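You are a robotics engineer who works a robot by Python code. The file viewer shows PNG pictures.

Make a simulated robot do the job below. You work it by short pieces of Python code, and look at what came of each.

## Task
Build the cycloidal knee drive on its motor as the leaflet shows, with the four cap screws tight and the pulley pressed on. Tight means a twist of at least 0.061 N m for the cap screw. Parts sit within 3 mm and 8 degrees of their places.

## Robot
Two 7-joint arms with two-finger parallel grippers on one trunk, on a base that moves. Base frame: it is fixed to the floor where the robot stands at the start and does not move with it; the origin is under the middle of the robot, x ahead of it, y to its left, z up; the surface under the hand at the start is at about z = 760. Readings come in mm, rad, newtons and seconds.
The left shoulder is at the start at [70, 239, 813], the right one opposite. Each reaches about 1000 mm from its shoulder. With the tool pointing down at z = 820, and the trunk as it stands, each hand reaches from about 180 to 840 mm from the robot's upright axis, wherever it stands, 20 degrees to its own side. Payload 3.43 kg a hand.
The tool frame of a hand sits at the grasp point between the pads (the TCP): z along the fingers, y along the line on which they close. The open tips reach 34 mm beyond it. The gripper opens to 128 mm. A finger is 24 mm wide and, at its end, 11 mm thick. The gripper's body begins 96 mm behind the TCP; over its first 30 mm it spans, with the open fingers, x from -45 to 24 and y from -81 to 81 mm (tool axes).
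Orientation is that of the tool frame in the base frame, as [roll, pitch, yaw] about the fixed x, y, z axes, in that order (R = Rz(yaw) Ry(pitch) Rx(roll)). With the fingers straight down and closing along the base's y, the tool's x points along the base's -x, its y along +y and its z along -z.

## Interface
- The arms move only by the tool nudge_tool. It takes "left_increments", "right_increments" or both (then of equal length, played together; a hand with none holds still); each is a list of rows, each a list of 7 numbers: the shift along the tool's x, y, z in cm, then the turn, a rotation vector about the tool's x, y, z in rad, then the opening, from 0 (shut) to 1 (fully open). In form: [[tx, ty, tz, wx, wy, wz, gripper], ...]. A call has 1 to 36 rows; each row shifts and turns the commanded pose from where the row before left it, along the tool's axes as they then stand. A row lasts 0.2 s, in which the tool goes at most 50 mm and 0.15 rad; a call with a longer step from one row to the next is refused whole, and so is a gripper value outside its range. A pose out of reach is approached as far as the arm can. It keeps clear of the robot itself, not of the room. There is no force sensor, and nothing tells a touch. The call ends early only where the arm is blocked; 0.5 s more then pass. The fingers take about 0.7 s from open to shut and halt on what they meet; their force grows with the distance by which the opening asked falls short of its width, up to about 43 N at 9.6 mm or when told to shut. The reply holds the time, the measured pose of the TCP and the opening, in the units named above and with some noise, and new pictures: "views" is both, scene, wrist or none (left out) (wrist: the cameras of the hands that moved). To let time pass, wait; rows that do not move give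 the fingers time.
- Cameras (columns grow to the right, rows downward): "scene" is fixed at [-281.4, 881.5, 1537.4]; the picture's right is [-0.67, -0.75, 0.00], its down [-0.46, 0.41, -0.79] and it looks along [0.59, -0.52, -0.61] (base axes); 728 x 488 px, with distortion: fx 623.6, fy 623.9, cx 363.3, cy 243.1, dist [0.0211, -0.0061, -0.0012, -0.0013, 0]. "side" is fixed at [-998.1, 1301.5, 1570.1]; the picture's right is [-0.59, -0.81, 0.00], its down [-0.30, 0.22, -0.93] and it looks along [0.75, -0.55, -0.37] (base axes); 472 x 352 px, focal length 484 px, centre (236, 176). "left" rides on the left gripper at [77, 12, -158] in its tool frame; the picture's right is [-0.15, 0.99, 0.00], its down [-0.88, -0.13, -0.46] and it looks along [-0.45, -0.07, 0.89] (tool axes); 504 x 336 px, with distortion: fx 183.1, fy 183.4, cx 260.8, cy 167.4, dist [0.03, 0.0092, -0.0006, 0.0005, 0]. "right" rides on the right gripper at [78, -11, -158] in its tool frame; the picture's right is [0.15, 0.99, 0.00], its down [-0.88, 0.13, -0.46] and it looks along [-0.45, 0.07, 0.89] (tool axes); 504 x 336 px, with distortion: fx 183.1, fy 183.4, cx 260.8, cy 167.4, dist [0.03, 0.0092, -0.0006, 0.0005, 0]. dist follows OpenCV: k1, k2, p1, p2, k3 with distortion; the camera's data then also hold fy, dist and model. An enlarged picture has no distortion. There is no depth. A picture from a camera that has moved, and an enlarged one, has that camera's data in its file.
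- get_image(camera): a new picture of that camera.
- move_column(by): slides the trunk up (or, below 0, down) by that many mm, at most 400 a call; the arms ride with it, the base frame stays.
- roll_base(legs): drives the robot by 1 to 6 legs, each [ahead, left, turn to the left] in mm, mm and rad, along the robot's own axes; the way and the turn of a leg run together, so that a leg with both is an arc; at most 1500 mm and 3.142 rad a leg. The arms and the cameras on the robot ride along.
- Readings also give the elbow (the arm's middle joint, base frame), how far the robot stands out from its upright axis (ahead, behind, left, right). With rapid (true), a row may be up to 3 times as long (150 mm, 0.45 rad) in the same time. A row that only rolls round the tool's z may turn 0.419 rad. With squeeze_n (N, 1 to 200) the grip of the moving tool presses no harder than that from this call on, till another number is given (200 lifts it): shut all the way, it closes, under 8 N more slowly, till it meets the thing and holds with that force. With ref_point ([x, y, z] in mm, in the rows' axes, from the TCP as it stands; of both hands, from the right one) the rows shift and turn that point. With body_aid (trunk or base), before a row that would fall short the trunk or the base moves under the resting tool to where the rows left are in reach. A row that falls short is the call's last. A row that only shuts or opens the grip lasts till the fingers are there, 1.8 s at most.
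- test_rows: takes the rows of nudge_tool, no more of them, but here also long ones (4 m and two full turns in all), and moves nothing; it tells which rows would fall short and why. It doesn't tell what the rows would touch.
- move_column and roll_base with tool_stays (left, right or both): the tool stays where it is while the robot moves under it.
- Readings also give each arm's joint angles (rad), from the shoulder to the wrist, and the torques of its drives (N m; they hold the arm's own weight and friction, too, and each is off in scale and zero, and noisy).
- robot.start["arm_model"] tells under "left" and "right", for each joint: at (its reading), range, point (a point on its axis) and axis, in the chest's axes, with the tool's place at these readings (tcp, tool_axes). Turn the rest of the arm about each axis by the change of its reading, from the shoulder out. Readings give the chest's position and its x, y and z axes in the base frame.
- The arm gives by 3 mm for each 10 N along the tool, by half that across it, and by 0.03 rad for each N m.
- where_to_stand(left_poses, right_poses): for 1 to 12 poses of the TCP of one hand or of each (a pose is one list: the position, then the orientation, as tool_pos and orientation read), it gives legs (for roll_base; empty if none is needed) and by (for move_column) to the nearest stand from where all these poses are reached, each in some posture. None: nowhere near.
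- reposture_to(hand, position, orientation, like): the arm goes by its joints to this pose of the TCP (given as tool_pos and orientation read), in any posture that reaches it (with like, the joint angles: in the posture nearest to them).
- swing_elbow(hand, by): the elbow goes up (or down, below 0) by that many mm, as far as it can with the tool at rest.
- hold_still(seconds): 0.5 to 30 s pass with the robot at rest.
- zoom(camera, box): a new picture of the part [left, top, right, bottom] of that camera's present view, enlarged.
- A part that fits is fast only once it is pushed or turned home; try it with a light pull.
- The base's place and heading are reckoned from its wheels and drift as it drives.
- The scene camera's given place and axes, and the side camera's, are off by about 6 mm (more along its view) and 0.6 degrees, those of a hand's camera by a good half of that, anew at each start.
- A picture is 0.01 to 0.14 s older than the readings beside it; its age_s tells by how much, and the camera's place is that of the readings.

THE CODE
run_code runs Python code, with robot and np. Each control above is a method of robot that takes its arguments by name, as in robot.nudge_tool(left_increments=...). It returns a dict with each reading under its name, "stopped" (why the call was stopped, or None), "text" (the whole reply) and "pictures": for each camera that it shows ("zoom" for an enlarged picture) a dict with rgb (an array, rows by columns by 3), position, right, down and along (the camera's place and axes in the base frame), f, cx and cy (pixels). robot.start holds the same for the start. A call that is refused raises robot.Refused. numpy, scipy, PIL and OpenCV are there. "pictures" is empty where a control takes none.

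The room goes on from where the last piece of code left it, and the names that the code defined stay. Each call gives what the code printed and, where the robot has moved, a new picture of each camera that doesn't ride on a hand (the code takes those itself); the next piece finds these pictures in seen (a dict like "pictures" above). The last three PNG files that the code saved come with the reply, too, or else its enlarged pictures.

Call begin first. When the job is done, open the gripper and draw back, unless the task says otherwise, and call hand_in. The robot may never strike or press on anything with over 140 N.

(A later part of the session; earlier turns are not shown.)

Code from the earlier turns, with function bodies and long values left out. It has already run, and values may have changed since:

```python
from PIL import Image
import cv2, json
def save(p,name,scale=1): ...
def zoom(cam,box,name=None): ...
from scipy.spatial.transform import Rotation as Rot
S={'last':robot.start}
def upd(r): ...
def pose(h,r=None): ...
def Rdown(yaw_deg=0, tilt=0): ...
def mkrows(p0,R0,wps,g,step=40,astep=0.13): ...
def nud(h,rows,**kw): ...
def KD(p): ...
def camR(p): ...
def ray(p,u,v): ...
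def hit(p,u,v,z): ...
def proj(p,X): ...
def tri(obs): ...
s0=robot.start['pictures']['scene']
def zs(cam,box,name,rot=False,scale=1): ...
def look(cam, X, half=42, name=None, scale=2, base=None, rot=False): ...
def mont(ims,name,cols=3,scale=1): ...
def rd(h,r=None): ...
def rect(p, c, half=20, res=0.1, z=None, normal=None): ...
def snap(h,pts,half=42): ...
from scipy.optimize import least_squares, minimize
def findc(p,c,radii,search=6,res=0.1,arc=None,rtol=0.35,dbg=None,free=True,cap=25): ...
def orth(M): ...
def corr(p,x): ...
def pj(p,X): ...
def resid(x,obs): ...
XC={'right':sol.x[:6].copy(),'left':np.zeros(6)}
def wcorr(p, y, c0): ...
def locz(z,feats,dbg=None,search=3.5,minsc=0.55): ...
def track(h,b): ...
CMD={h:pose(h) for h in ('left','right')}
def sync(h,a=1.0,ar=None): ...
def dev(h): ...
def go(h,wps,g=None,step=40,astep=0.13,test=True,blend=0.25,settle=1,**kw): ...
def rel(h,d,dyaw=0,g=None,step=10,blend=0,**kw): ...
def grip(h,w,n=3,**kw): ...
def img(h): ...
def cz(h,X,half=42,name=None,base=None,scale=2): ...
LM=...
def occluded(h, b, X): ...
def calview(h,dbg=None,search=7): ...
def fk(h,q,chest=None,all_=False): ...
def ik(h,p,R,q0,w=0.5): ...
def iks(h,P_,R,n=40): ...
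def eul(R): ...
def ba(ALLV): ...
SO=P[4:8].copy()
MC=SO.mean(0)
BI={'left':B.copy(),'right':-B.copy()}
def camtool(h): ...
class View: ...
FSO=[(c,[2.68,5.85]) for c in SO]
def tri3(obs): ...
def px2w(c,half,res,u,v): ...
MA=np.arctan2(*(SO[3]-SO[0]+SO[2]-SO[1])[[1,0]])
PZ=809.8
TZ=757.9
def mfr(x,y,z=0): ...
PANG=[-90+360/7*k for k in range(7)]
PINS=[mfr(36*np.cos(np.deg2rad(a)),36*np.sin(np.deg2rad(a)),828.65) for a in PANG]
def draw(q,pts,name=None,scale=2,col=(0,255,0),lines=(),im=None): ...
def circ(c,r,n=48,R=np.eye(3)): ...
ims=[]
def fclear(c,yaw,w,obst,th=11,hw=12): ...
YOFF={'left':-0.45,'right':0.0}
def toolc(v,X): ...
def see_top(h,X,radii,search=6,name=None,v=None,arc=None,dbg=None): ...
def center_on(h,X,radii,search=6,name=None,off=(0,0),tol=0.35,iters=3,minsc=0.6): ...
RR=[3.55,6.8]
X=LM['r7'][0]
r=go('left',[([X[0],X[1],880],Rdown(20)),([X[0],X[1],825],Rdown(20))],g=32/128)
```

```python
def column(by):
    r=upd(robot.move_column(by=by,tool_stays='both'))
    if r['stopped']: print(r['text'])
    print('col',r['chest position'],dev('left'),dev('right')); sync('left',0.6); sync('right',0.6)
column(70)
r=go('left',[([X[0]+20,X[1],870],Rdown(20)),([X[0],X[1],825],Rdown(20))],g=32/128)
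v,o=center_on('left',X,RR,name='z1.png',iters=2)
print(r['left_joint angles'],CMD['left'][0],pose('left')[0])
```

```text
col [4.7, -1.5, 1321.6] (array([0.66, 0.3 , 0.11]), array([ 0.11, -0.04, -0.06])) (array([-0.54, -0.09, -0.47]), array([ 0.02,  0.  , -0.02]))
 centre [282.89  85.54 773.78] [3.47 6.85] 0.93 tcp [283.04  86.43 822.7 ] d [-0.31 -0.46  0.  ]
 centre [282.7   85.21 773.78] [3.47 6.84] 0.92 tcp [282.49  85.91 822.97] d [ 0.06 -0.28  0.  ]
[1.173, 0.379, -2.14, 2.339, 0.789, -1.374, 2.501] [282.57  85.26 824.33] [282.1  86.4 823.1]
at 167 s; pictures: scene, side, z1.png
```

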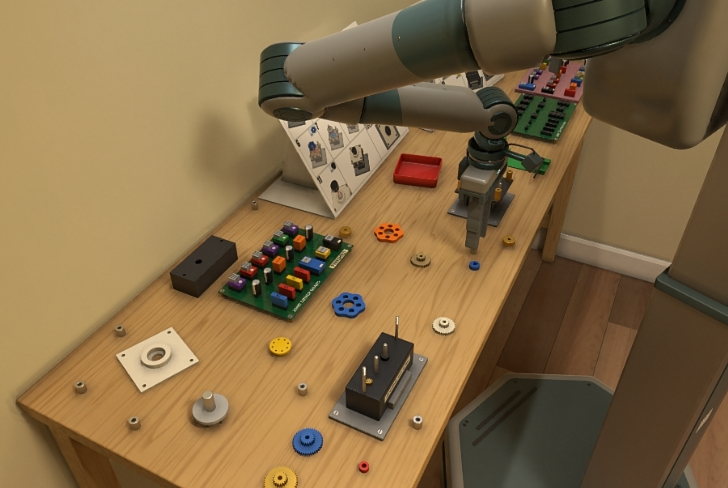

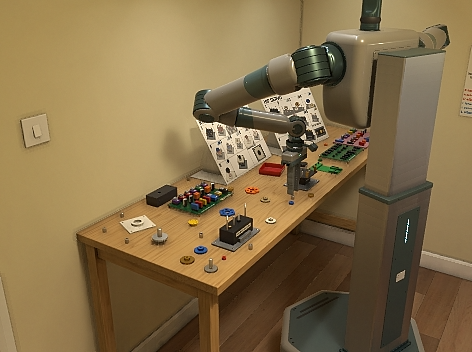

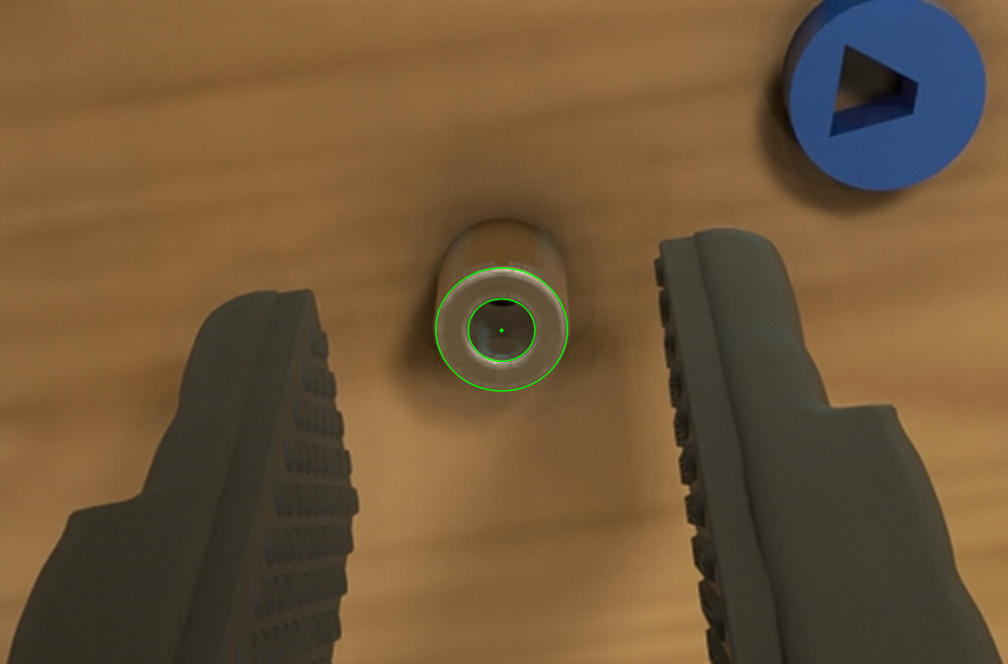

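```python
def setz(h,z,**kw):
    p,R=CMD[h]; return rel(h,[0,0,z-p[2]],**kw)
sync('left',0.3,0.2)
setz('left',800)
v,o,rr,s=see_top('left',o,RR,3); print(v.tcp()[0],pose('left')[0],toolc(v,o),s)
gw=grip('left',0,n=6,squeeze_n=15); print('w',gw)
v,o2,rr,s=see_top('left',o,RR,3,name='z1.png'); print(v.tcp()[0],pose('left')[0],toolc(v,o2),rr,s,o2-o)
zt=np.mean([v.tcp()[0][2],pose('left')[0][2]+BI['left'][2],CMD['left'][0][2]+BI['left'][2]])-773.85; print('top depth',zt)
setz('left',860,step=15)
v=View('left'); p,R=v.tcp(); v,o3,rr,s=see_top('left',p+R@[0,0,zt],RR,3,name='z2.png',v=v); print(toolc(v,o3),rr,s,S['last']['left_grip_width'])
```

```text
[283.13  85.04 799.4 ] [282.8  85.1 800.6] [ 0.19 -0.34 25.63] 0.9618775248527527
w 12.9
[281.18  85.19 800.14] [282.6  85.2 800.3] [-0.56 -0.56 26.36] [3.45 6.94] 0.7773179411888123 [-1.    0.13  0.  ]
top depth 26.588746641960824
[-0.74 -0.59 26.59] [3.52 6.8 ] 0.6948274970054626 12.9
at 172 s; pictures: scene, side, z1.png, z2.png
```

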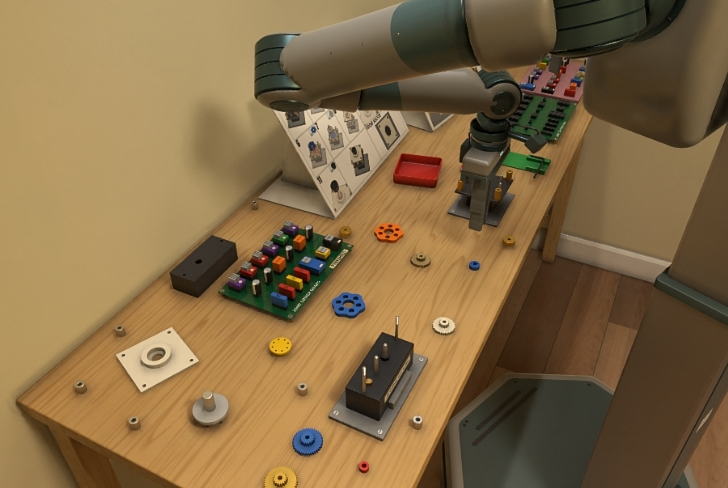

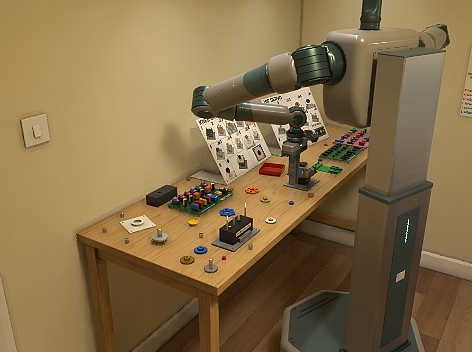

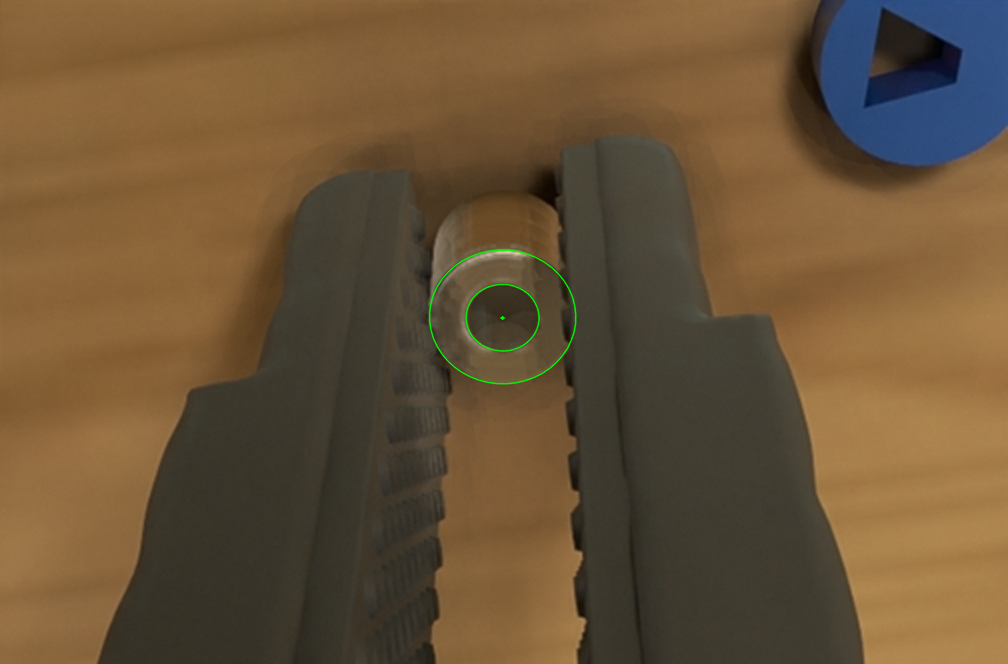

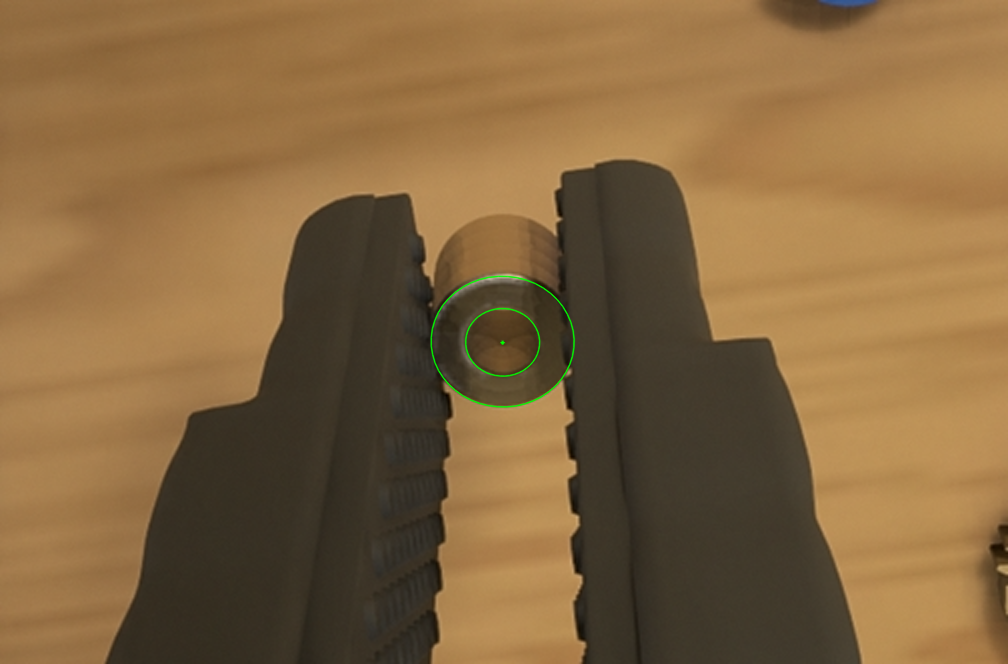

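```python
YOFF['left']=-0.55
def occl(v,X,rad=5,extra=None):
    """is X hidden by the fingers (or a held disc: extra=(zt,radius))"""
    p,R=v.tcp(); c=camtool(v.h)[0]; Xt=R.T@(np.array(X)-p); w=S['last'][v.h+'_grip_width']/2
    for z in np.linspace(-96,min(34,Xt[2]),60):
        t=(z-c[2])/(Xt[2]-c[2]); q=c+t*(Xt-c); th=11 if z>5 else 19
        if abs(q[0])<12.5+rad and w-rad<abs(q[1])<w+th+rad: return True
    t=(-96-c[2])/(Xt[2]-c[2]); q=c+t*(Xt-c)
    if q[0]<26+rad*t: return True
    if extra is not None:
        for (zt,rr_,ctr) in extra:
            t=(zt-c[2])/(Xt[2]-c[2]); q=c+t*(Xt-c)
            if t<1 and np.hypot(*(q[:2]-np.array(ctr)))<rr_+rad: return True
    return False
def mloc(h,extra=None,feats=None,dbg=None,minf=900):
    v=View(h); v.loc(feats or FSO,skip=lambda s,c:occl(s,c,4,extra),dbg=dbg,minf=minf); return v
def xarc(v,half=55):
    R=v.tcp()[1]; a=np.rad2deg(np.arctan2(R[1,0],R[0,0])); return (a-half,a+half)
def held_roller(v,zt,guess=(0,-0.55),dbg=None):
    p,R=v.tcp(); X=p+R@[guess[0],guess[1],zt]; q=v.get(X,14)
    o,rr,s=findc(q,X,RR,search=2.5,dbg=dbg,free=False)
    ob,rb,sb=findc(q,o+R@[0,0,15.8],[6.95],search=1.2,arc=xarc(v,50),free=False,dbg=dbg)
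    return toolc(v,o),toolc(v,ob),s,sb,q
k=1; tgt=PINS[k]
r=go('left',[([320,40,900],Rdown(0)),([tgt[0],tgt[1],900],Rdown(-35)),([tgt[0],tgt[1],876],Rdown(-35))],step=30)
dbg=[]
v=mloc('left',dbg=dbg); a,b_,s,sb,q=held_roller(v,zt,dbg=dbg); p,R=v.tcp()
print(v.n,v.e,v.shift,p,CMD['left'][0],a,b_,s,sb); print('bottom-pin',p+R@b_-tgt, 'tilt',np.rad2deg(R[:2,2]))
mont(dbg,'m.png',6); draw(q,[tgt],'z1.png',lines=[circ(p+R@b_,7),circ(p+R@a,7),circ(tgt,2)])
```

```text
3 0.02357951237930589 [ 0.04 -0.74  0.34] [410.32 -63.93 877.72] [410.7  -63.84 876.3 ] [-0.55 -0.5  26.59] [-0.64 -0.54 42.39] 0.9393259882926941 0.5880242586135864
bottom-pin [-0.07 -0.97  6.68] tilt [ 0.17 -0.17]
at 174 s; pictures: scene, side, m.png, z1.png
```

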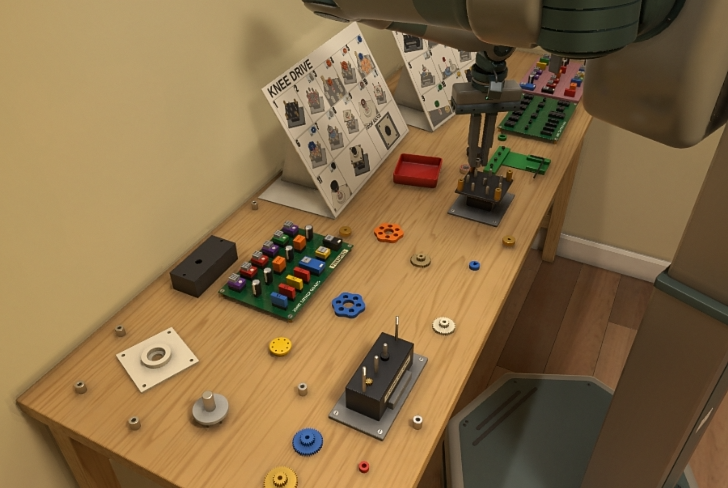

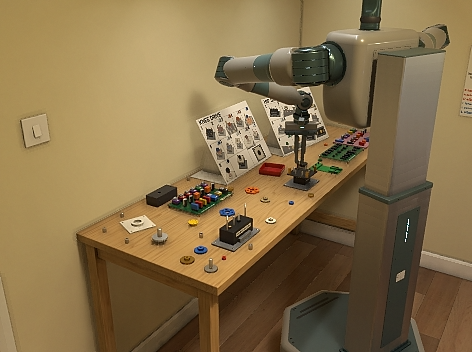

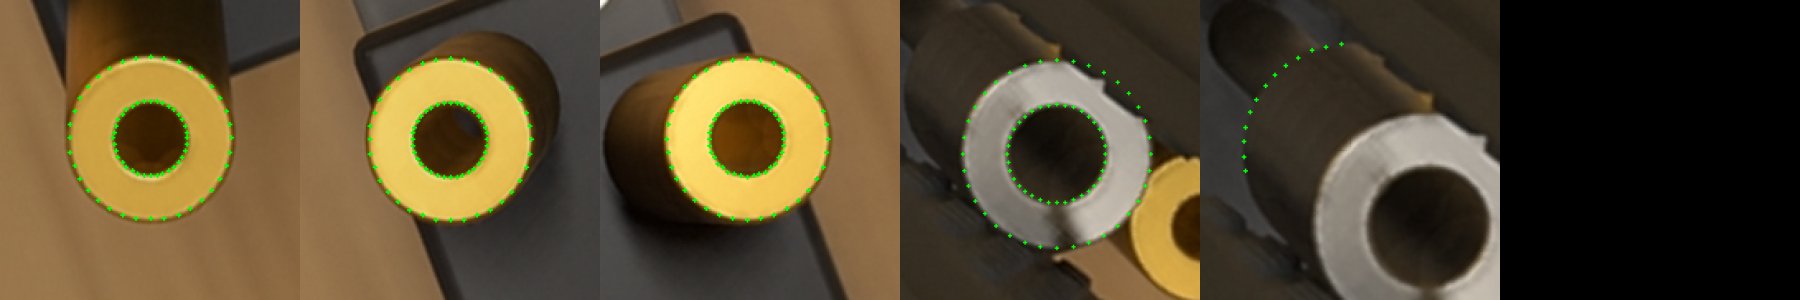

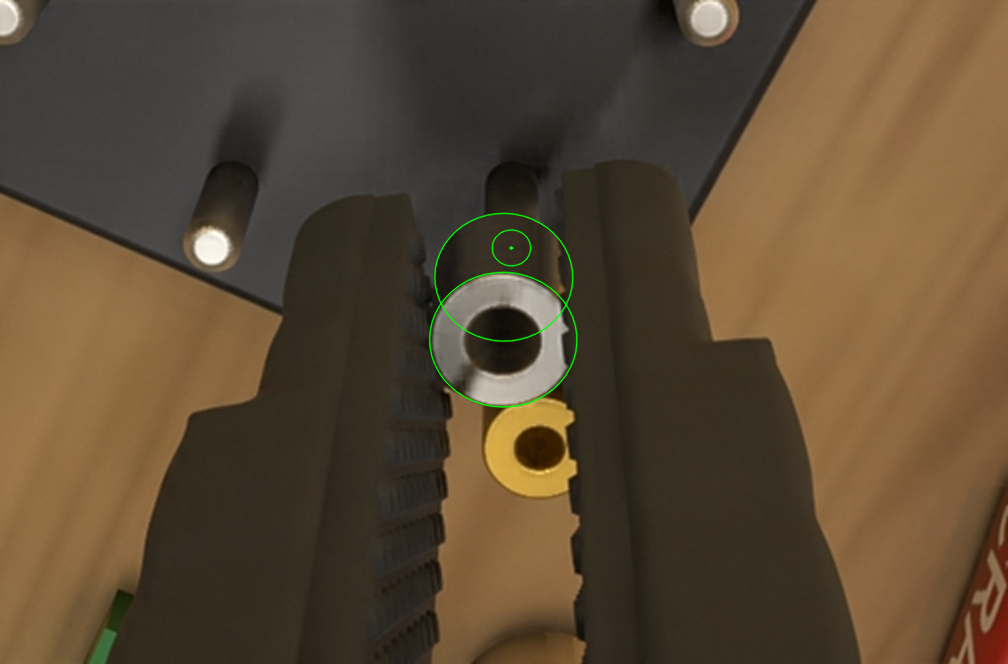

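```python
def servo(h,pt,tgt,tol=0.3,ztol=0.8,iters=5,extra=None,feats=None,gain=0.9,verbose=True,yaw=None,ytol=0.3):
    """bring tool-frame point pt to world tgt using motor-referenced views"""
    for i in range(iters):
        v=mloc(h,extra,feats); p,R=v.tcp(); d=np.array(tgt)-(p+R@pt)
        dy=0
        if yaw is not None:
            dy=np.rad2deg(Rot.from_matrix(yaw@R.T).as_rotvec()[2])
        if verbose: print('  servo n',v.n,round(v.e,3),'d',d,round(dy,2))
        if v.n<2: raise RuntimeError('too few landmarks')
        if (np.linalg.norm(d[:2])<tol and abs(d[2])<ztol and abs(dy)<ytol) or i==iters-1: break
        rel(h,d*[gain,gain,1 if abs(d[2])>ztol*0.7 else 0],dyaw=dy if abs(dy)>ytol*0.6 else 0,settle=2)
    return v,d
def szoom(X,half=60,name=None,scale=1.5):
    return look('scene',X,half,name,scale,base=seen['scene'])
pt=np.array([a[0],a[1],zt+16])
v,d=servo('left',pt,tgt+[0,0,2.0])
z=szoom(tgt,60); im=z['rgb']; 
Image.fromarray(im).crop((214,120,514,360)).resize((1200,960),Image.LANCZOS).save('z2.png')
rel('left',[0,0,-6],step=1.5,settle=2)
v=mloc('left'); a2,b2,s,sb,q=held_roller(v,zt); p,R=v.tcp(); print(a2,s,p+R@pt-tgt); draw(q,[tgt],'z1.png',lines=[circ(p+R@a,7)])
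```

```text
servo n 3 0.024 d [ 0.12  0.89 -4.49] 0
  servo n 3 0.007 d [ 0.14  0.23 -0.18] 0
[-0.58 -0.46 26.59] 0.9306156635284424 [ 0.11 -0.52 -4.06]
at 176 s; pictures: scene, side, z2.png, z1.png
```

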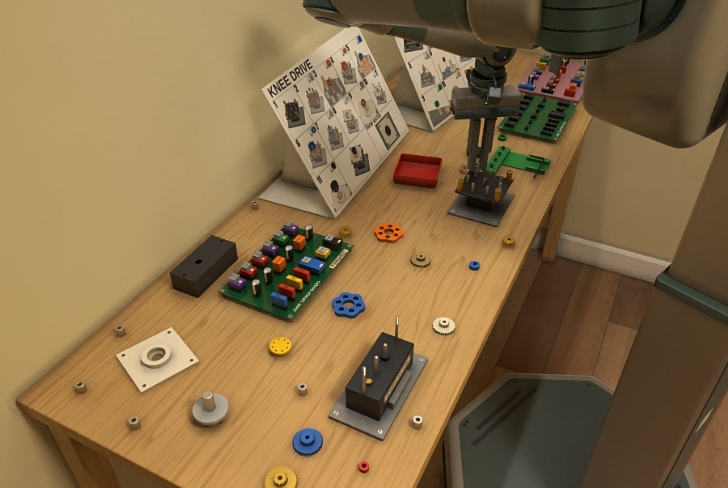

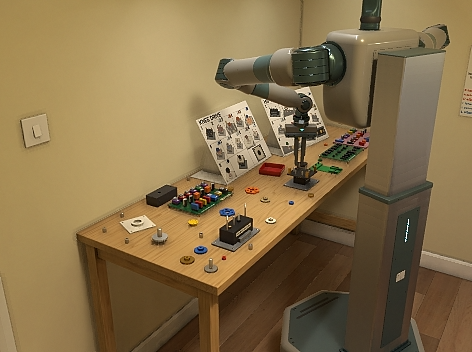

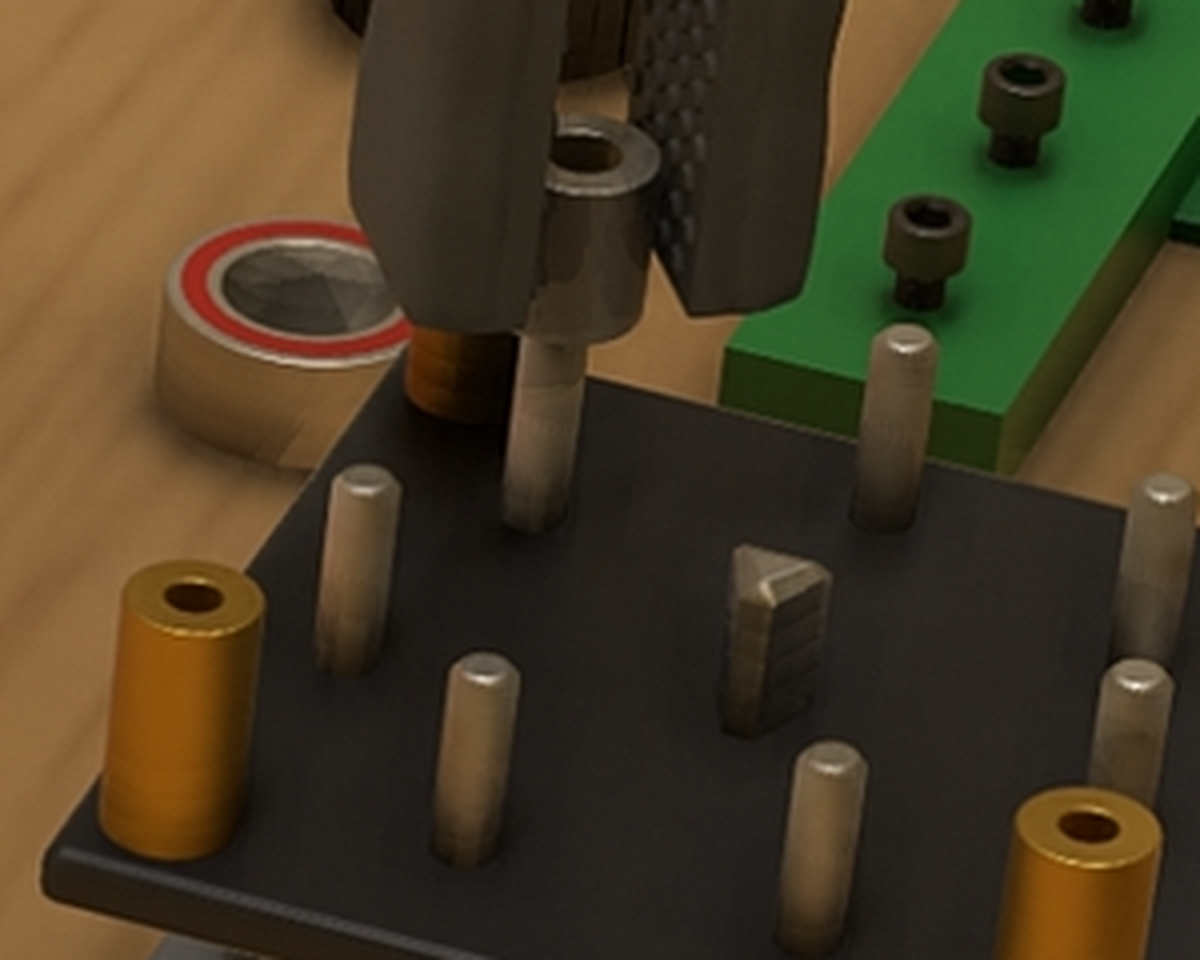

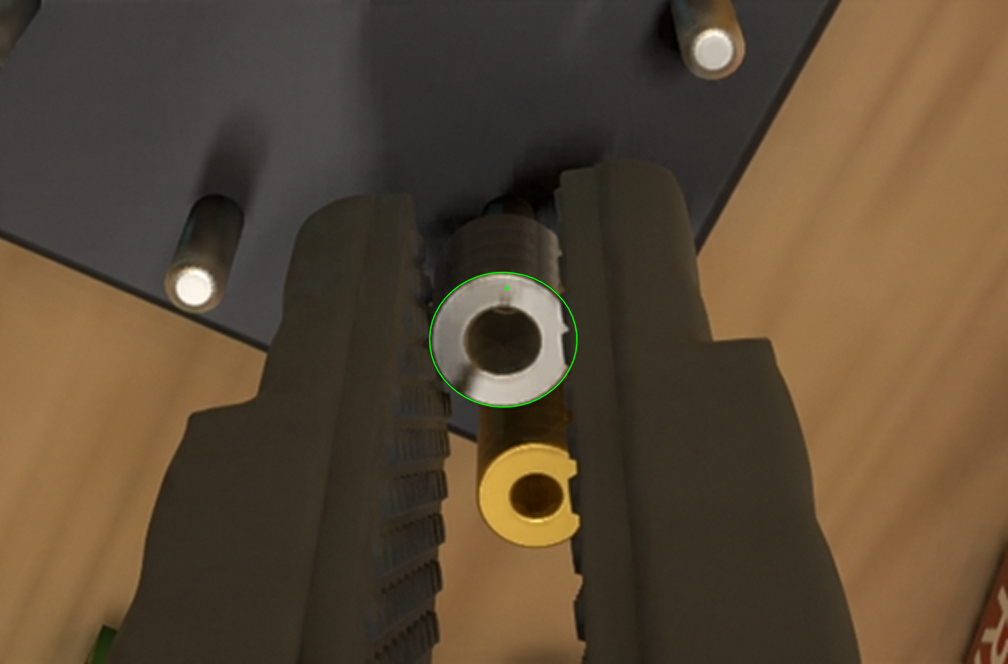

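```python
rel('left',[0,0.2,-13.3],step=2.5,settle=2)
v=mloc('left'); a2,b2,s,sb,q=held_roller(v,zt); p,R=v.tcp(); print(a2,s,p+R@pt-tgt,(p+R@pt)[2]-PZ); 
im1=draw(q,[tgt],lines=[circ(p+R@a,7)])
print(grip('left',19,n=4))
setz('left',890,step=10)
v=mloc('left'); q=v.get(tgt,14); o,rr,s=findc(q,[*tgt[:2],PZ+16],RR,search=2); print(o-tgt,rr,s)
im2=draw(q,[tgt],lines=[circ([*tgt[:2],PZ+16],7)])
mont([im1,im2],'m.png',2,0.8)
```

```text
[-0.59 -0.48 26.59] 0.9251074194908142 [  0.29  -0.04 -17.2 ] 1.6522361996803738
19.2
[ 0.1   0.09 -2.85] [3.64 6.71] 0.9999919533729553
at 181 s; pictures: scene, side, m.png
```

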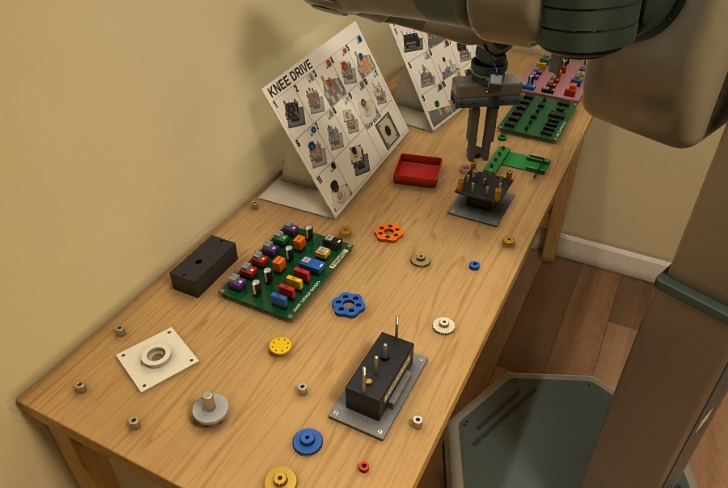

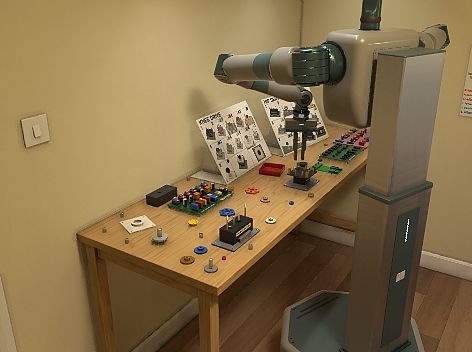

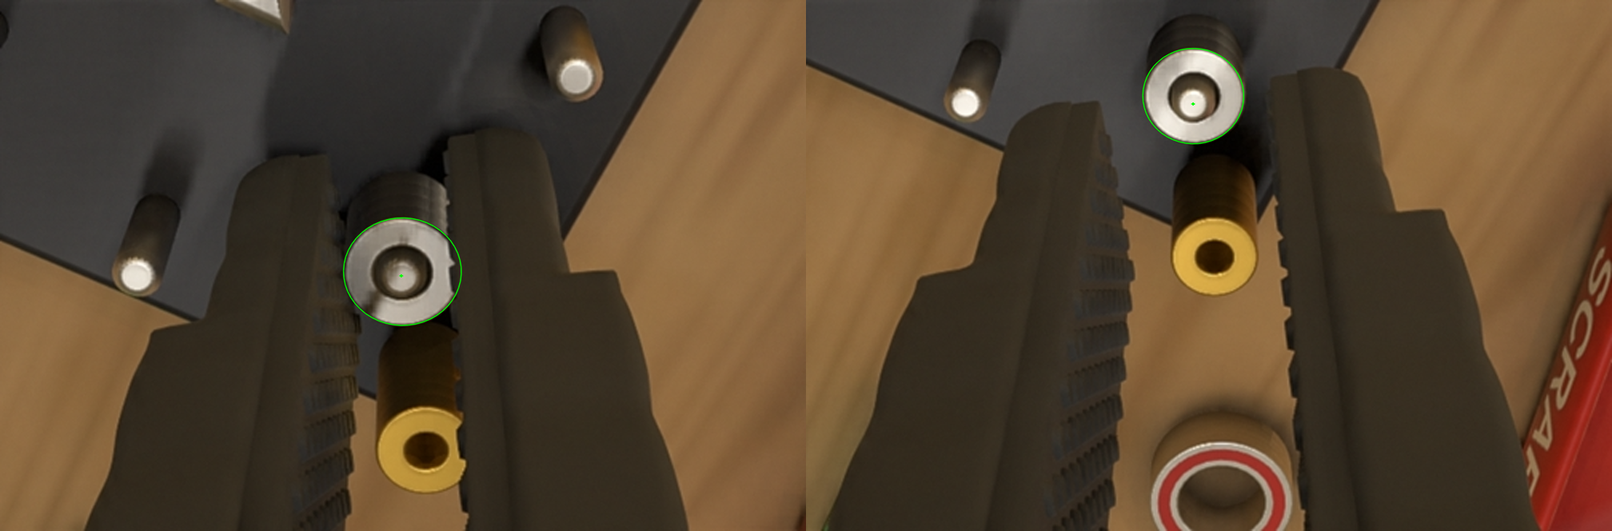

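```python
r=go('left',[([420,0,940],Rdown(-10)),([430,250,980],Rdown(10)),([380,560,1000],Rdown(21))],g=1.0)
print(r['left_joint angles'],r['left_elbow'])
vA=View('left'); save(vA.raw,'l.png',2)
Image.fromarray(rect(vA.base,[380,560,TZ+8],380,0.8)).save('m.png')
```

```text
[1.749, 1.665, -1.958, 2.082, 1.454, -1.391, 0.796] [61.6, 669.0, 1303.8]
at 186 s; pictures: scene, side, l.png, m.png
```

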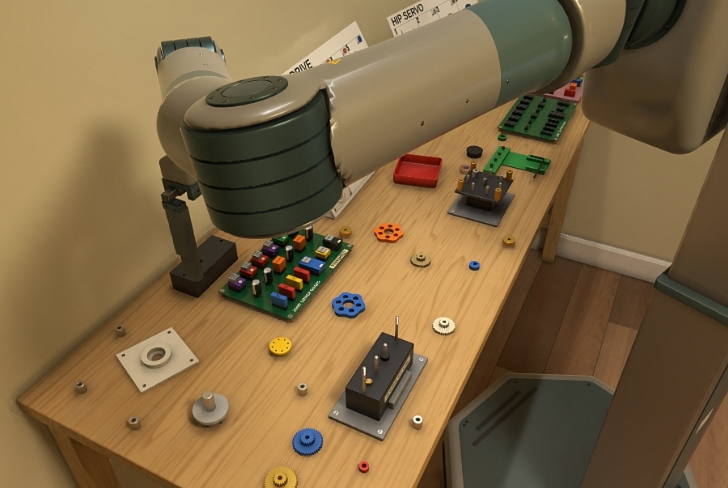

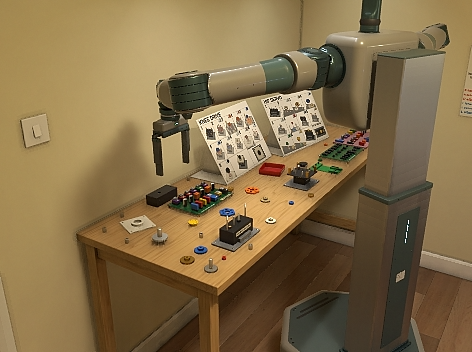

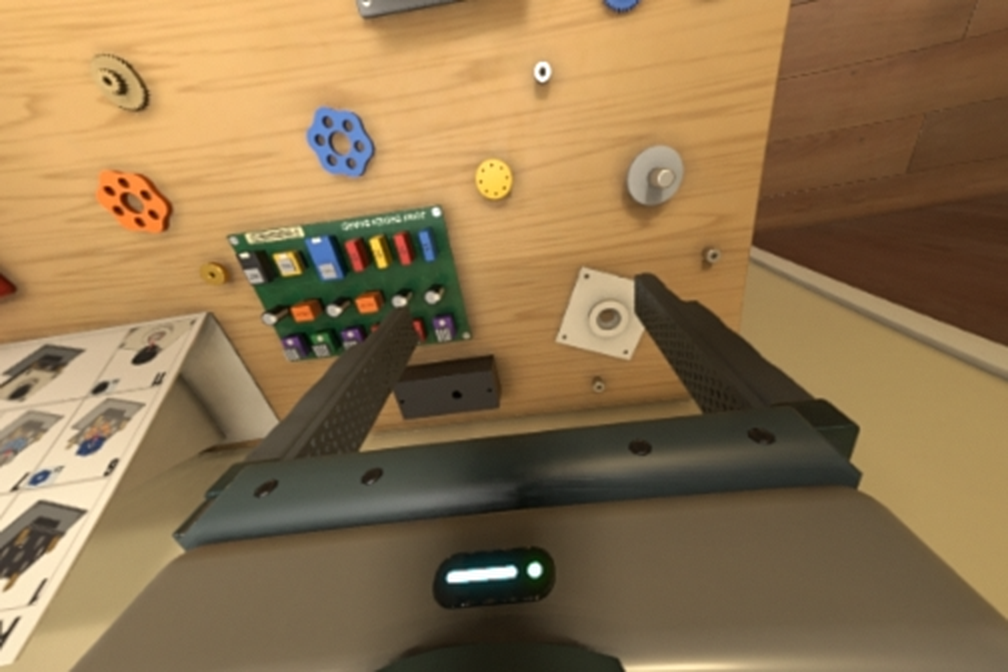

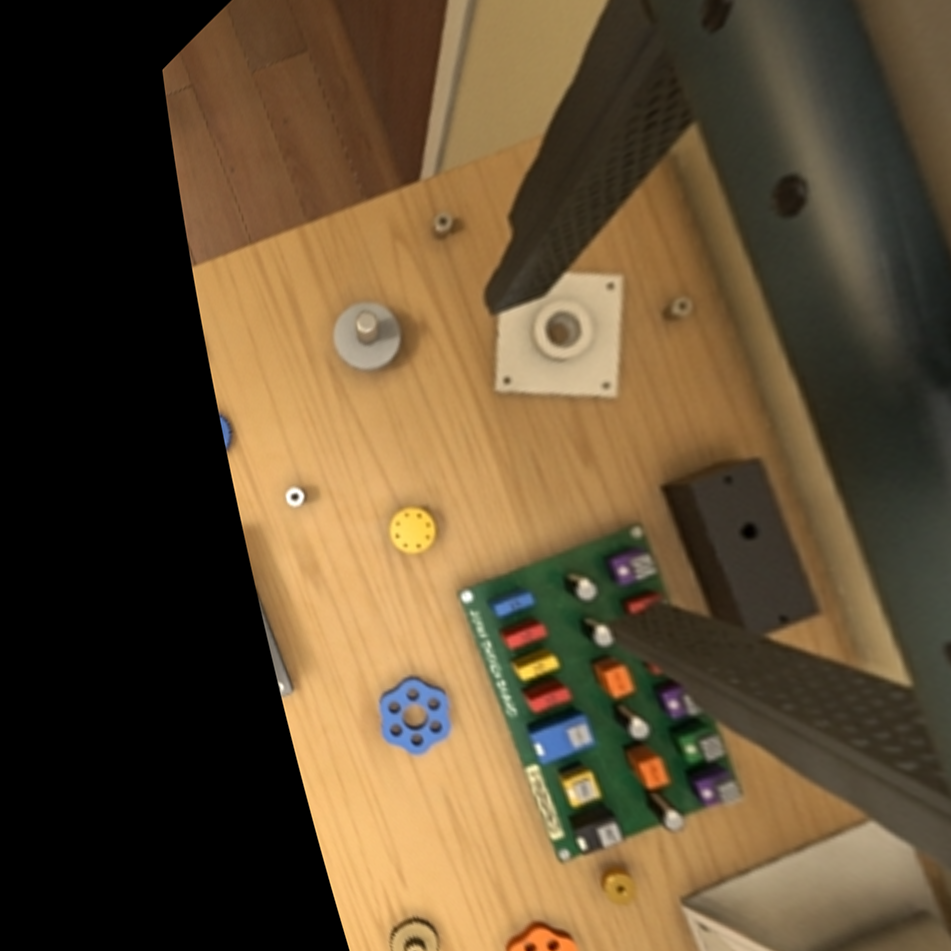

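```python
b=vA.base
TA=np.array([np.cos(MA),np.sin(MA),0]); SA=np.array([-np.sin(MA),np.cos(MA),0])
def ts(X): return np.array([np.dot(X,TA),np.dot(X,SA),X[2]])
ROL={}
for n,(u,v_) in dict(r4=(542,71),r3=(712,256),r1=(599,385)).items():
    X=hit(b,u/2,v_/2,773.85); q=vA.zoom(X); o,rr,s=findc(q,X,RR,search=5); ROL[n]=o; print(n,o,ts(o),rr,s)
for u,v_ in [(400,434),(600,408),(690,398)]: print('back edge',ts(hit(b,u/2,v_/2,TZ)))
for u,v_ in [(790,5),(750,270)]: print('left edge',ts(hit(b,u/2,v_/2,TZ)))
for u,v_ in [(760,249),(1000,352)]: print('skirting foot',ts(hit(b,u/2,v_/2,0)))
for u,v_ in [(760,263),(1000,374)]: print('skirting top',ts(hit(b,u/2,v_/2,80)))
print('leaflet corner',ts(hit(b,208/2,313/2,TZ)),ts(hit(b,280/2,425/2,TZ)))
# scene camera correction
sp=robot.get_image(camera='scene')['pictures']['scene']
feats=[(ROL[n],RR) for n in ROL]+FSO+[(LM['bcam'][0],[10.]),(LM['gring'][0],[6.5,10.9])]
dbg=[];obs=[]
for X,radii in feats:
    z=look('scene',X,60,base=sp); o,rr,s=findc(z,X,radii,search=30,res=0.25,dbg=dbg); print(o-X,s)
    if s>0.6: obs.append((z,X,pj(z,o)[0]))
mont(dbg,'m.png',5)
```

```text
r4 [237.1  543.49 773.85] [414.78 423.74 773.85] [3.58 6.68] 1.0
r3 [353.52 760.06 773.85] [600.58 584.79 773.85] [3.42 6.82] 0.971450686454773
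r1 [541.58 693.57 773.85] [752.72 455.8  773.85] [3.34 6.95] 0.9948124289512634
back edge [805.63 170.63 757.9 ]
back edge [799.08 457.65 757.9 ]
back edge [798.36 577.43 757.9 ]
left edge [403.68 630.32 757.9 ]
left edge [628.38 632.63 757.9 ]
skirting foot [ 857.89 1083.46    0.  ]
skirting foot [1341.02 1887.67    0.  ]
skirting top [ 873.9  1042.71   80.  ]
skirting top [1367.62 1816.81   80.  ]
leaflet corner [591.1    1.28 757.9 ] [764.99   9.49 757.9 ]
[ 8.71 -5.92  0.  ] 0.9967881441116333
[ 6.58 -2.29  0.  ] 0.9752917885780334
[ 9.8  -1.33  0.  ] 0.9605374932289124
[ 19.32 -19.63   0.  ] 0.8436346650123596
[ 17.65 -17.66   0.  ] 0.9800505042076111
[ 18.77 -16.61   0.  ] 0.8715000748634338
[ 20.43 -18.54   0.  ] 0.8313238620758057
[ 13.95 -13.95   0.  ] 0.9994722008705139
[ 25.2  -24.08   0.  ] 0.9749481678009033
at 186 s; pictures: m.png
```

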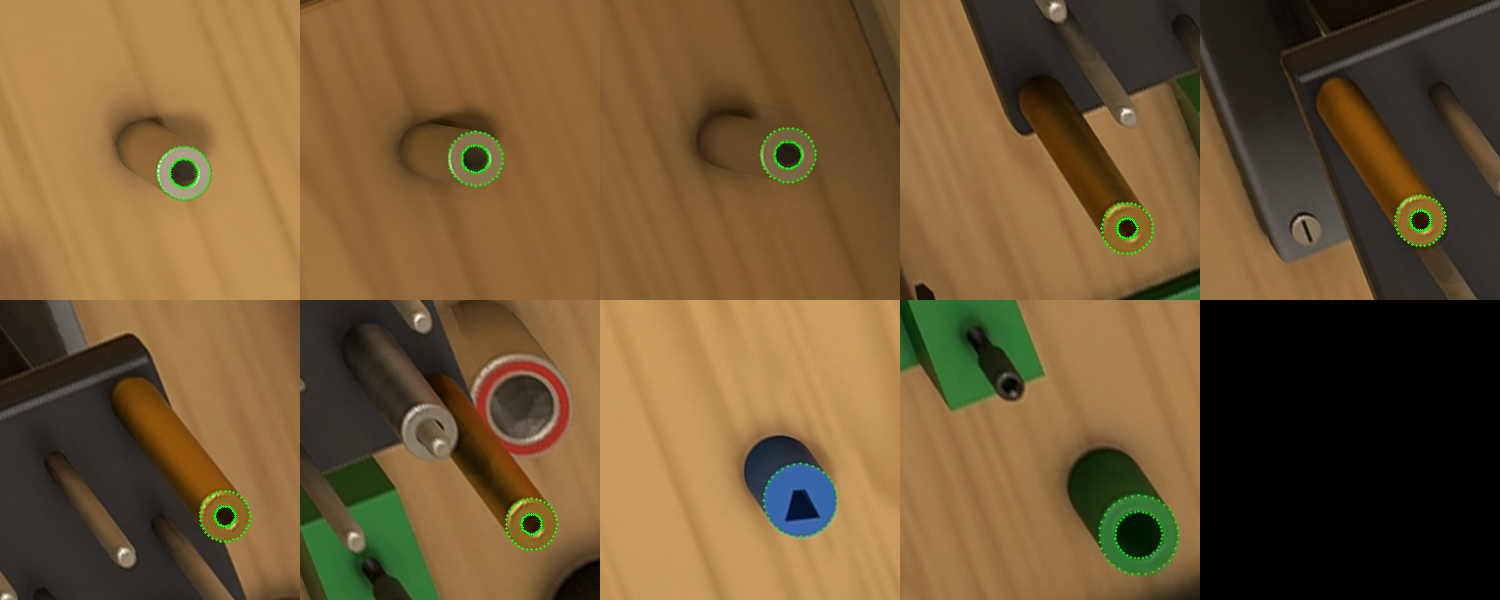

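```python
def f(x):
    out=[]
    for z,X,uv in obs:
        w,d=pj(corr(z,x),X); out+=list((w-uv)*d/z['f']/(0.6 if X[1]>300 else 0.15))
    return np.r_[out,x[:3]/10,x[3:6]/0.015,x[6]/0.005]
s_=least_squares(f,np.zeros(7),x_scale='jac'); XC['scene']=s_.x; print(s_.x[:3],np.rad2deg(s_.x[3:6]),s_.x[6],s_.fun[:-7])
def sz(X,half=60,name=None,scale=1.5):
    return corr(look('scene',X,half,name,scale,base=corr(seen['scene'],XC['scene'])),XC['scene'])
spc=corr(sp,XC['scene'])
dbg=[]
for n,(u,v_) in dict(r2=(79,385),r5=(417,419)).items():
    X=hit(spc,u,v_,773.85); o,rr,s=findc(sz(X),X,RR,search=10,res=0.2,dbg=dbg); ROL[n]=o; print(n,o,ts(o),s)
ROL['r6']=hit(corr(s0,XC['scene']),254,203,773.85); print(ROL['r6'],ts(ROL['r6']))
for nm,(u,v_,z) in dict(ocam=(502,95,766),odisc=(388,231,766),bdisc=(348,303,766),hub=(210,408,775),cover=(157,357,763),pulley=(474,150,772)).items(): X=hit(spc,u,v_,z); print(nm,X,ts(X))
# tall pin of the other kit
a_=hit(spc,397,342,800); print('hip servo pin base',a_)
for z in (800,820,840,860,880): print(z,proj(spc,[a_[0],a_[1],z]))
z=zoom('side',[0,240,200,352],'z1.png'); z=zoom('scene',[320,300,450,445],'z2.png')
```

```text
[-1.24  3.64  4.25] [-0.35  0.18  0.45] -0.0006026806660507633 [ 0.5   0.39  0.08 -0.41  0.83 -0.63  0.24 -0.59 -0.04 -0.67 -0.28 -0.29 -0.29 -0.4  -0.07  1.56  0.08  0.57]
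r2 [469.59 790.99 773.85] [720.05 572.45 773.85] 0.9590823650360107
r5 [ 77.68 456.89 773.85] [235.   399.45 773.85] 0.9989811778068542
[695.88 319.06 773.85] [763.85  50.91 773.85]
ocam [ 679.33 -509.48  766.  ] [ 453.9  -717.66  766.  ]
odisc [438.6  168.92 766.  ] [470.     2.01 766.  ]
bdisc [334.34 367.4  766.  ] [443.08 224.58 766.  ]
hub [296.21 668.41 775.  ] [514.43 519.49 775.  ]
cover [449.99 675.6  763.  ] [660.73 471.56 763.  ]
pulley [ 526.37 -204.35  772.  ] [ 419.37 -378.08  772.  ]
hip servo pin base [188.05 391.21 800.  ]
800 [[397. 342.]]
820 [[397.38 333.18]]
840 [[397.76 324.13]]
860 [[398.16 314.85]]
880 [[398.57 305.32]]
at 186 s; pictures: z1.png, z2.png
```

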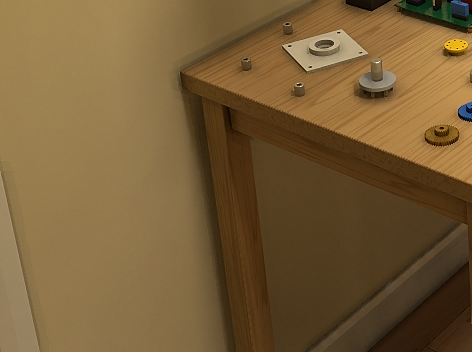

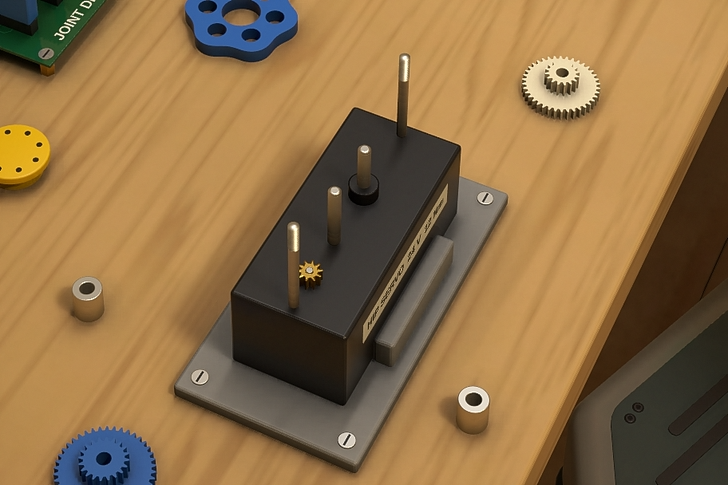

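```python
def zest(h,v):
    return np.mean([v.tcp()[0][2],pose(h)[0][2]+BI[h][2],CMD[h][0][2]+BI[h][2]])
HELD={}
def pick_roller(h,X,yaw,above=870,lift=870):
    go(h,[([X[0],X[1],above],Rdown(yaw)),([X[0],X[1],826],Rdown(yaw))],g=32/128,step=30)
    v,o=center_on(h,X,RR,iters=2,search=7)
    sync(h,0.3,0.2); setz(h,800,settle=2)
    v,o,rr,s=see_top(h,o,RR,3); t=toolc(v,o); print(' at grasp',t,s); zs_=[zest(h,v)]
    if abs(t[1]-YOFF[h])>0.7 or abs(t[0])>1.5:
        rel(h,v.tcp()[1]@[t[0],t[1]-YOFF[h],0],settle=2)
    gw=grip(h,0,n=6,squeeze_n=15)
    v=View(h); zs_.append(zest(h,v)); zt=np.mean(zs_)-773.85
    setz(h,lift,step=15)
    v=View(h); a,b_,s,sb,q=held_roller(v,zt); p,R=v.tcp(); print(' held',gw,a,b_,round(s,2),round(sb,2))
    HELD[h]=dict(zt=zt,a=a)
    return draw(q,[],lines=[circ(p+R@a,7),circ(p+R@b_,7)])
def place_roller(h,k,yaw,via=()):
    tgt=PINS[k]; zt=HELD[h]['zt']
    go(h,list(via)+[([tgt[0],tgt[1],900],Rdown(yaw))],step=35)
    go(h,[([tgt[0],tgt[1],tgt[2]+zt+16+5],Rdown(yaw))],step=15,settle=2)
    v=mloc(h); a,b_,s,sb,q=held_roller(v,zt,guess=HELD[h]['a'][:2]); print(' held',a,b_,round(s,2),round(sb,2))
    if s<0.6 or np.linalg.norm(a-HELD[h]['a'])>0.6: 
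        draw(q,[],'z1.png'); raise RuntimeError('roller moved?')
    pt=np.array([a[0],a[1],zt+16])
    v,d=servo(h,pt,tgt+[0,0,2.0],tol=0.35)
    rel(h,[d[0]*0.5,d[1]*0.5,-6+d[2]],step=1.5,settle=2)
    v=mloc(h); a2,b2,s,sb,q=held_roller(v,zt,guess=a[:2]); p,R=v.tcp(); e=p+R@pt-tgt; print(' on pin',a2,round(s,2),e)
    im1=draw(q,[tgt],lines=[circ(p+R@a,7)])
    if np.linalg.norm(a2-a)>0.5 or e[2]>-2.8:
        Image.fromarray(im1).save('z1.png'); raise RuntimeError('caught on pin?')
    rel(h,[-e[0]*0.5,-e[1]*0.5,-(tgt[2]+e[2]-PZ-1.5)],step=2.5,settle=2)
    grip(h,19,n=4); setz(h,892,step=10)
    v=mloc(h); q=v.get(tgt,14); o,rr,s=findc(q,[*tgt[:2],PZ+16],RR,search=2); print(' seated',o-tgt,rr,round(s,2))
    return im1,draw(q,[tgt],lines=[circ([*tgt[:2],PZ+16],7)])
go('left',[([280,560,920],Rdown(21))],g=32/128)
im0=pick_roller('left',ROL['r4'],21)
ims=place_roller('left',6,80,via=[([330,540,930],Rdown(21)),([420,250,930],Rdown(40)),([400,50,920],Rdown(70))])
mont([im0,*ims],'m.png',3,0.55)
```

```text
centre [238.31 544.43 773.85] [3.58 6.82] 0.99 tcp [236.61 545.55 823.13] d [ 1.5 -0.6  0. ]
 centre [237.55 544.63 773.85] [3.58 6.84] 0.98 tcp [238.15 543.61 823.88] d [-0.8   1.54  0.  ]
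 at grasp [ 0.95  0.73 24.28] 0.9812044501304626
 held 13.4 [-0.37 -0.49 25.83] [-0.49 -0.56 41.63] 0.86 0.98
Traceback (most recent call last):
  File "code44", line 38, in <module>
    ims=place_roller('left',6,80,via=[([330,540,930],Rdown(21)),([420,250,930],Rdown(40)),([400,50,920],Rdown(70))])
  File "code44", line 20, in place_roller
    go(h,list(via)+[([tgt[0],tgt[1],900],Rdown(yaw))],step=35)
    ~~^^^^^^^^^^^^^^^^^^^^^^^^^^^^^^^^^^^^^^^^^^^^^^^^^^^^^^^^
  File "code20", line 16, in go
    raise RuntimeError('TEST: '+t)
RuntimeError: TEST: left hand would fall short: row 24 (row 24: joint 6, 7 at its end (1 is at the shoulder); short by 10.0 mm and 0.017 rad; another posture of the arm reaches the last pose; with body_aid the robot looks for a place from which the rows are in reach)
at 198 s; pictures: scene, side, 613_zoom.png, 616_zoom.png, 622_zoom.png
```

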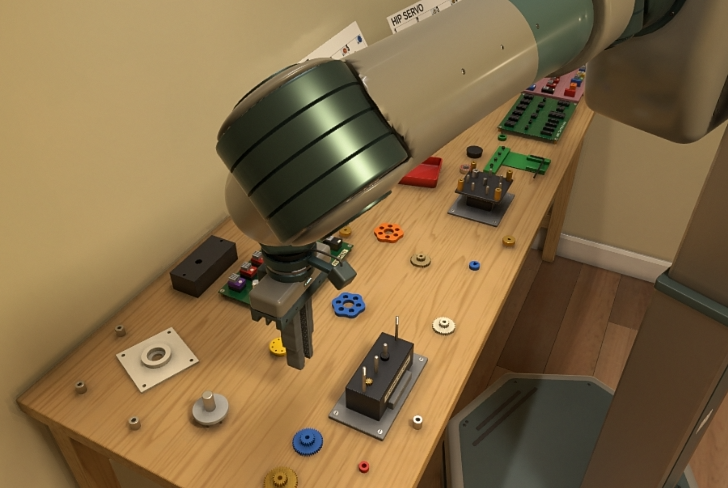

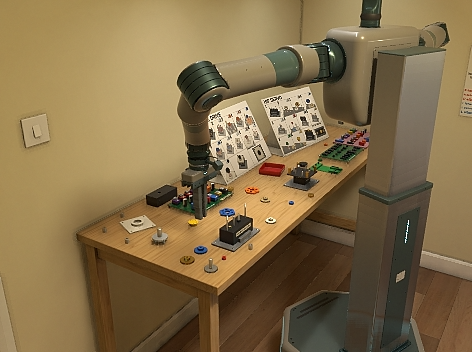

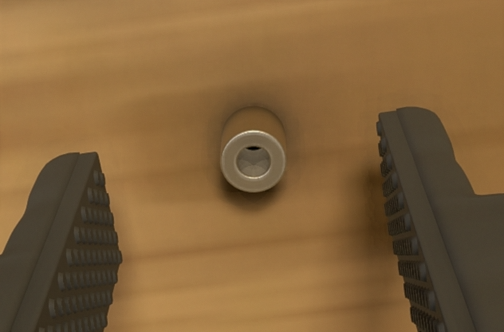

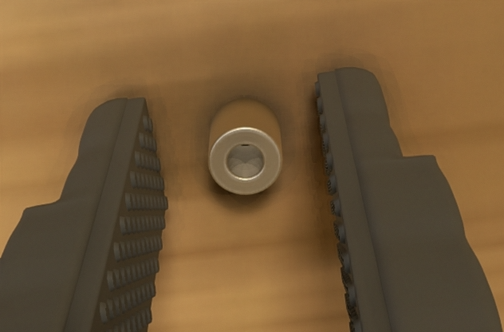

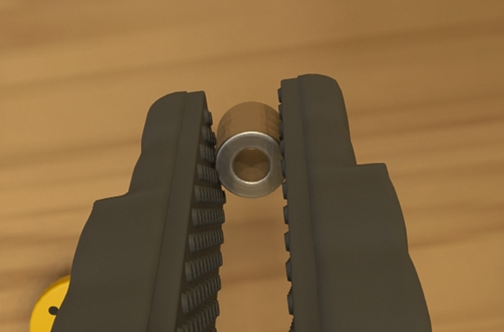

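```python
ims=place_roller('left',6,-100,via=[([330,540,930],Rdown(21)),([420,250,930],Rdown(-30)),([400,50,920],Rdown(-80))])
mont([im0,*ims],'m.png',3,0.55)
```

```text
held [-0.36 -0.54 25.83] [-0.46 -0.59 41.63] 0.95 0.62
  servo n 3 0.008 d [-0.15 -0.04 -3.45] 0
  servo n 3 0.017 d [-0.12  1.04  0.85] 0
  servo n 3 0.008 d [0.61 0.6  0.08] 0
  servo n 3 0.011 d [ 0.52 -0.64 -0.29] 0
  servo n 3 0.008 d [-0.26 -0.12 -0.17] 0
 on pin [-0.38 -0.54 25.83] 0.77 [-0.12  0.12 -3.99]
 seated [-0.15 -0.21 -2.85] [3.61 6.78] 1.0
at 214 s; pictures: scene, side, m.png
```

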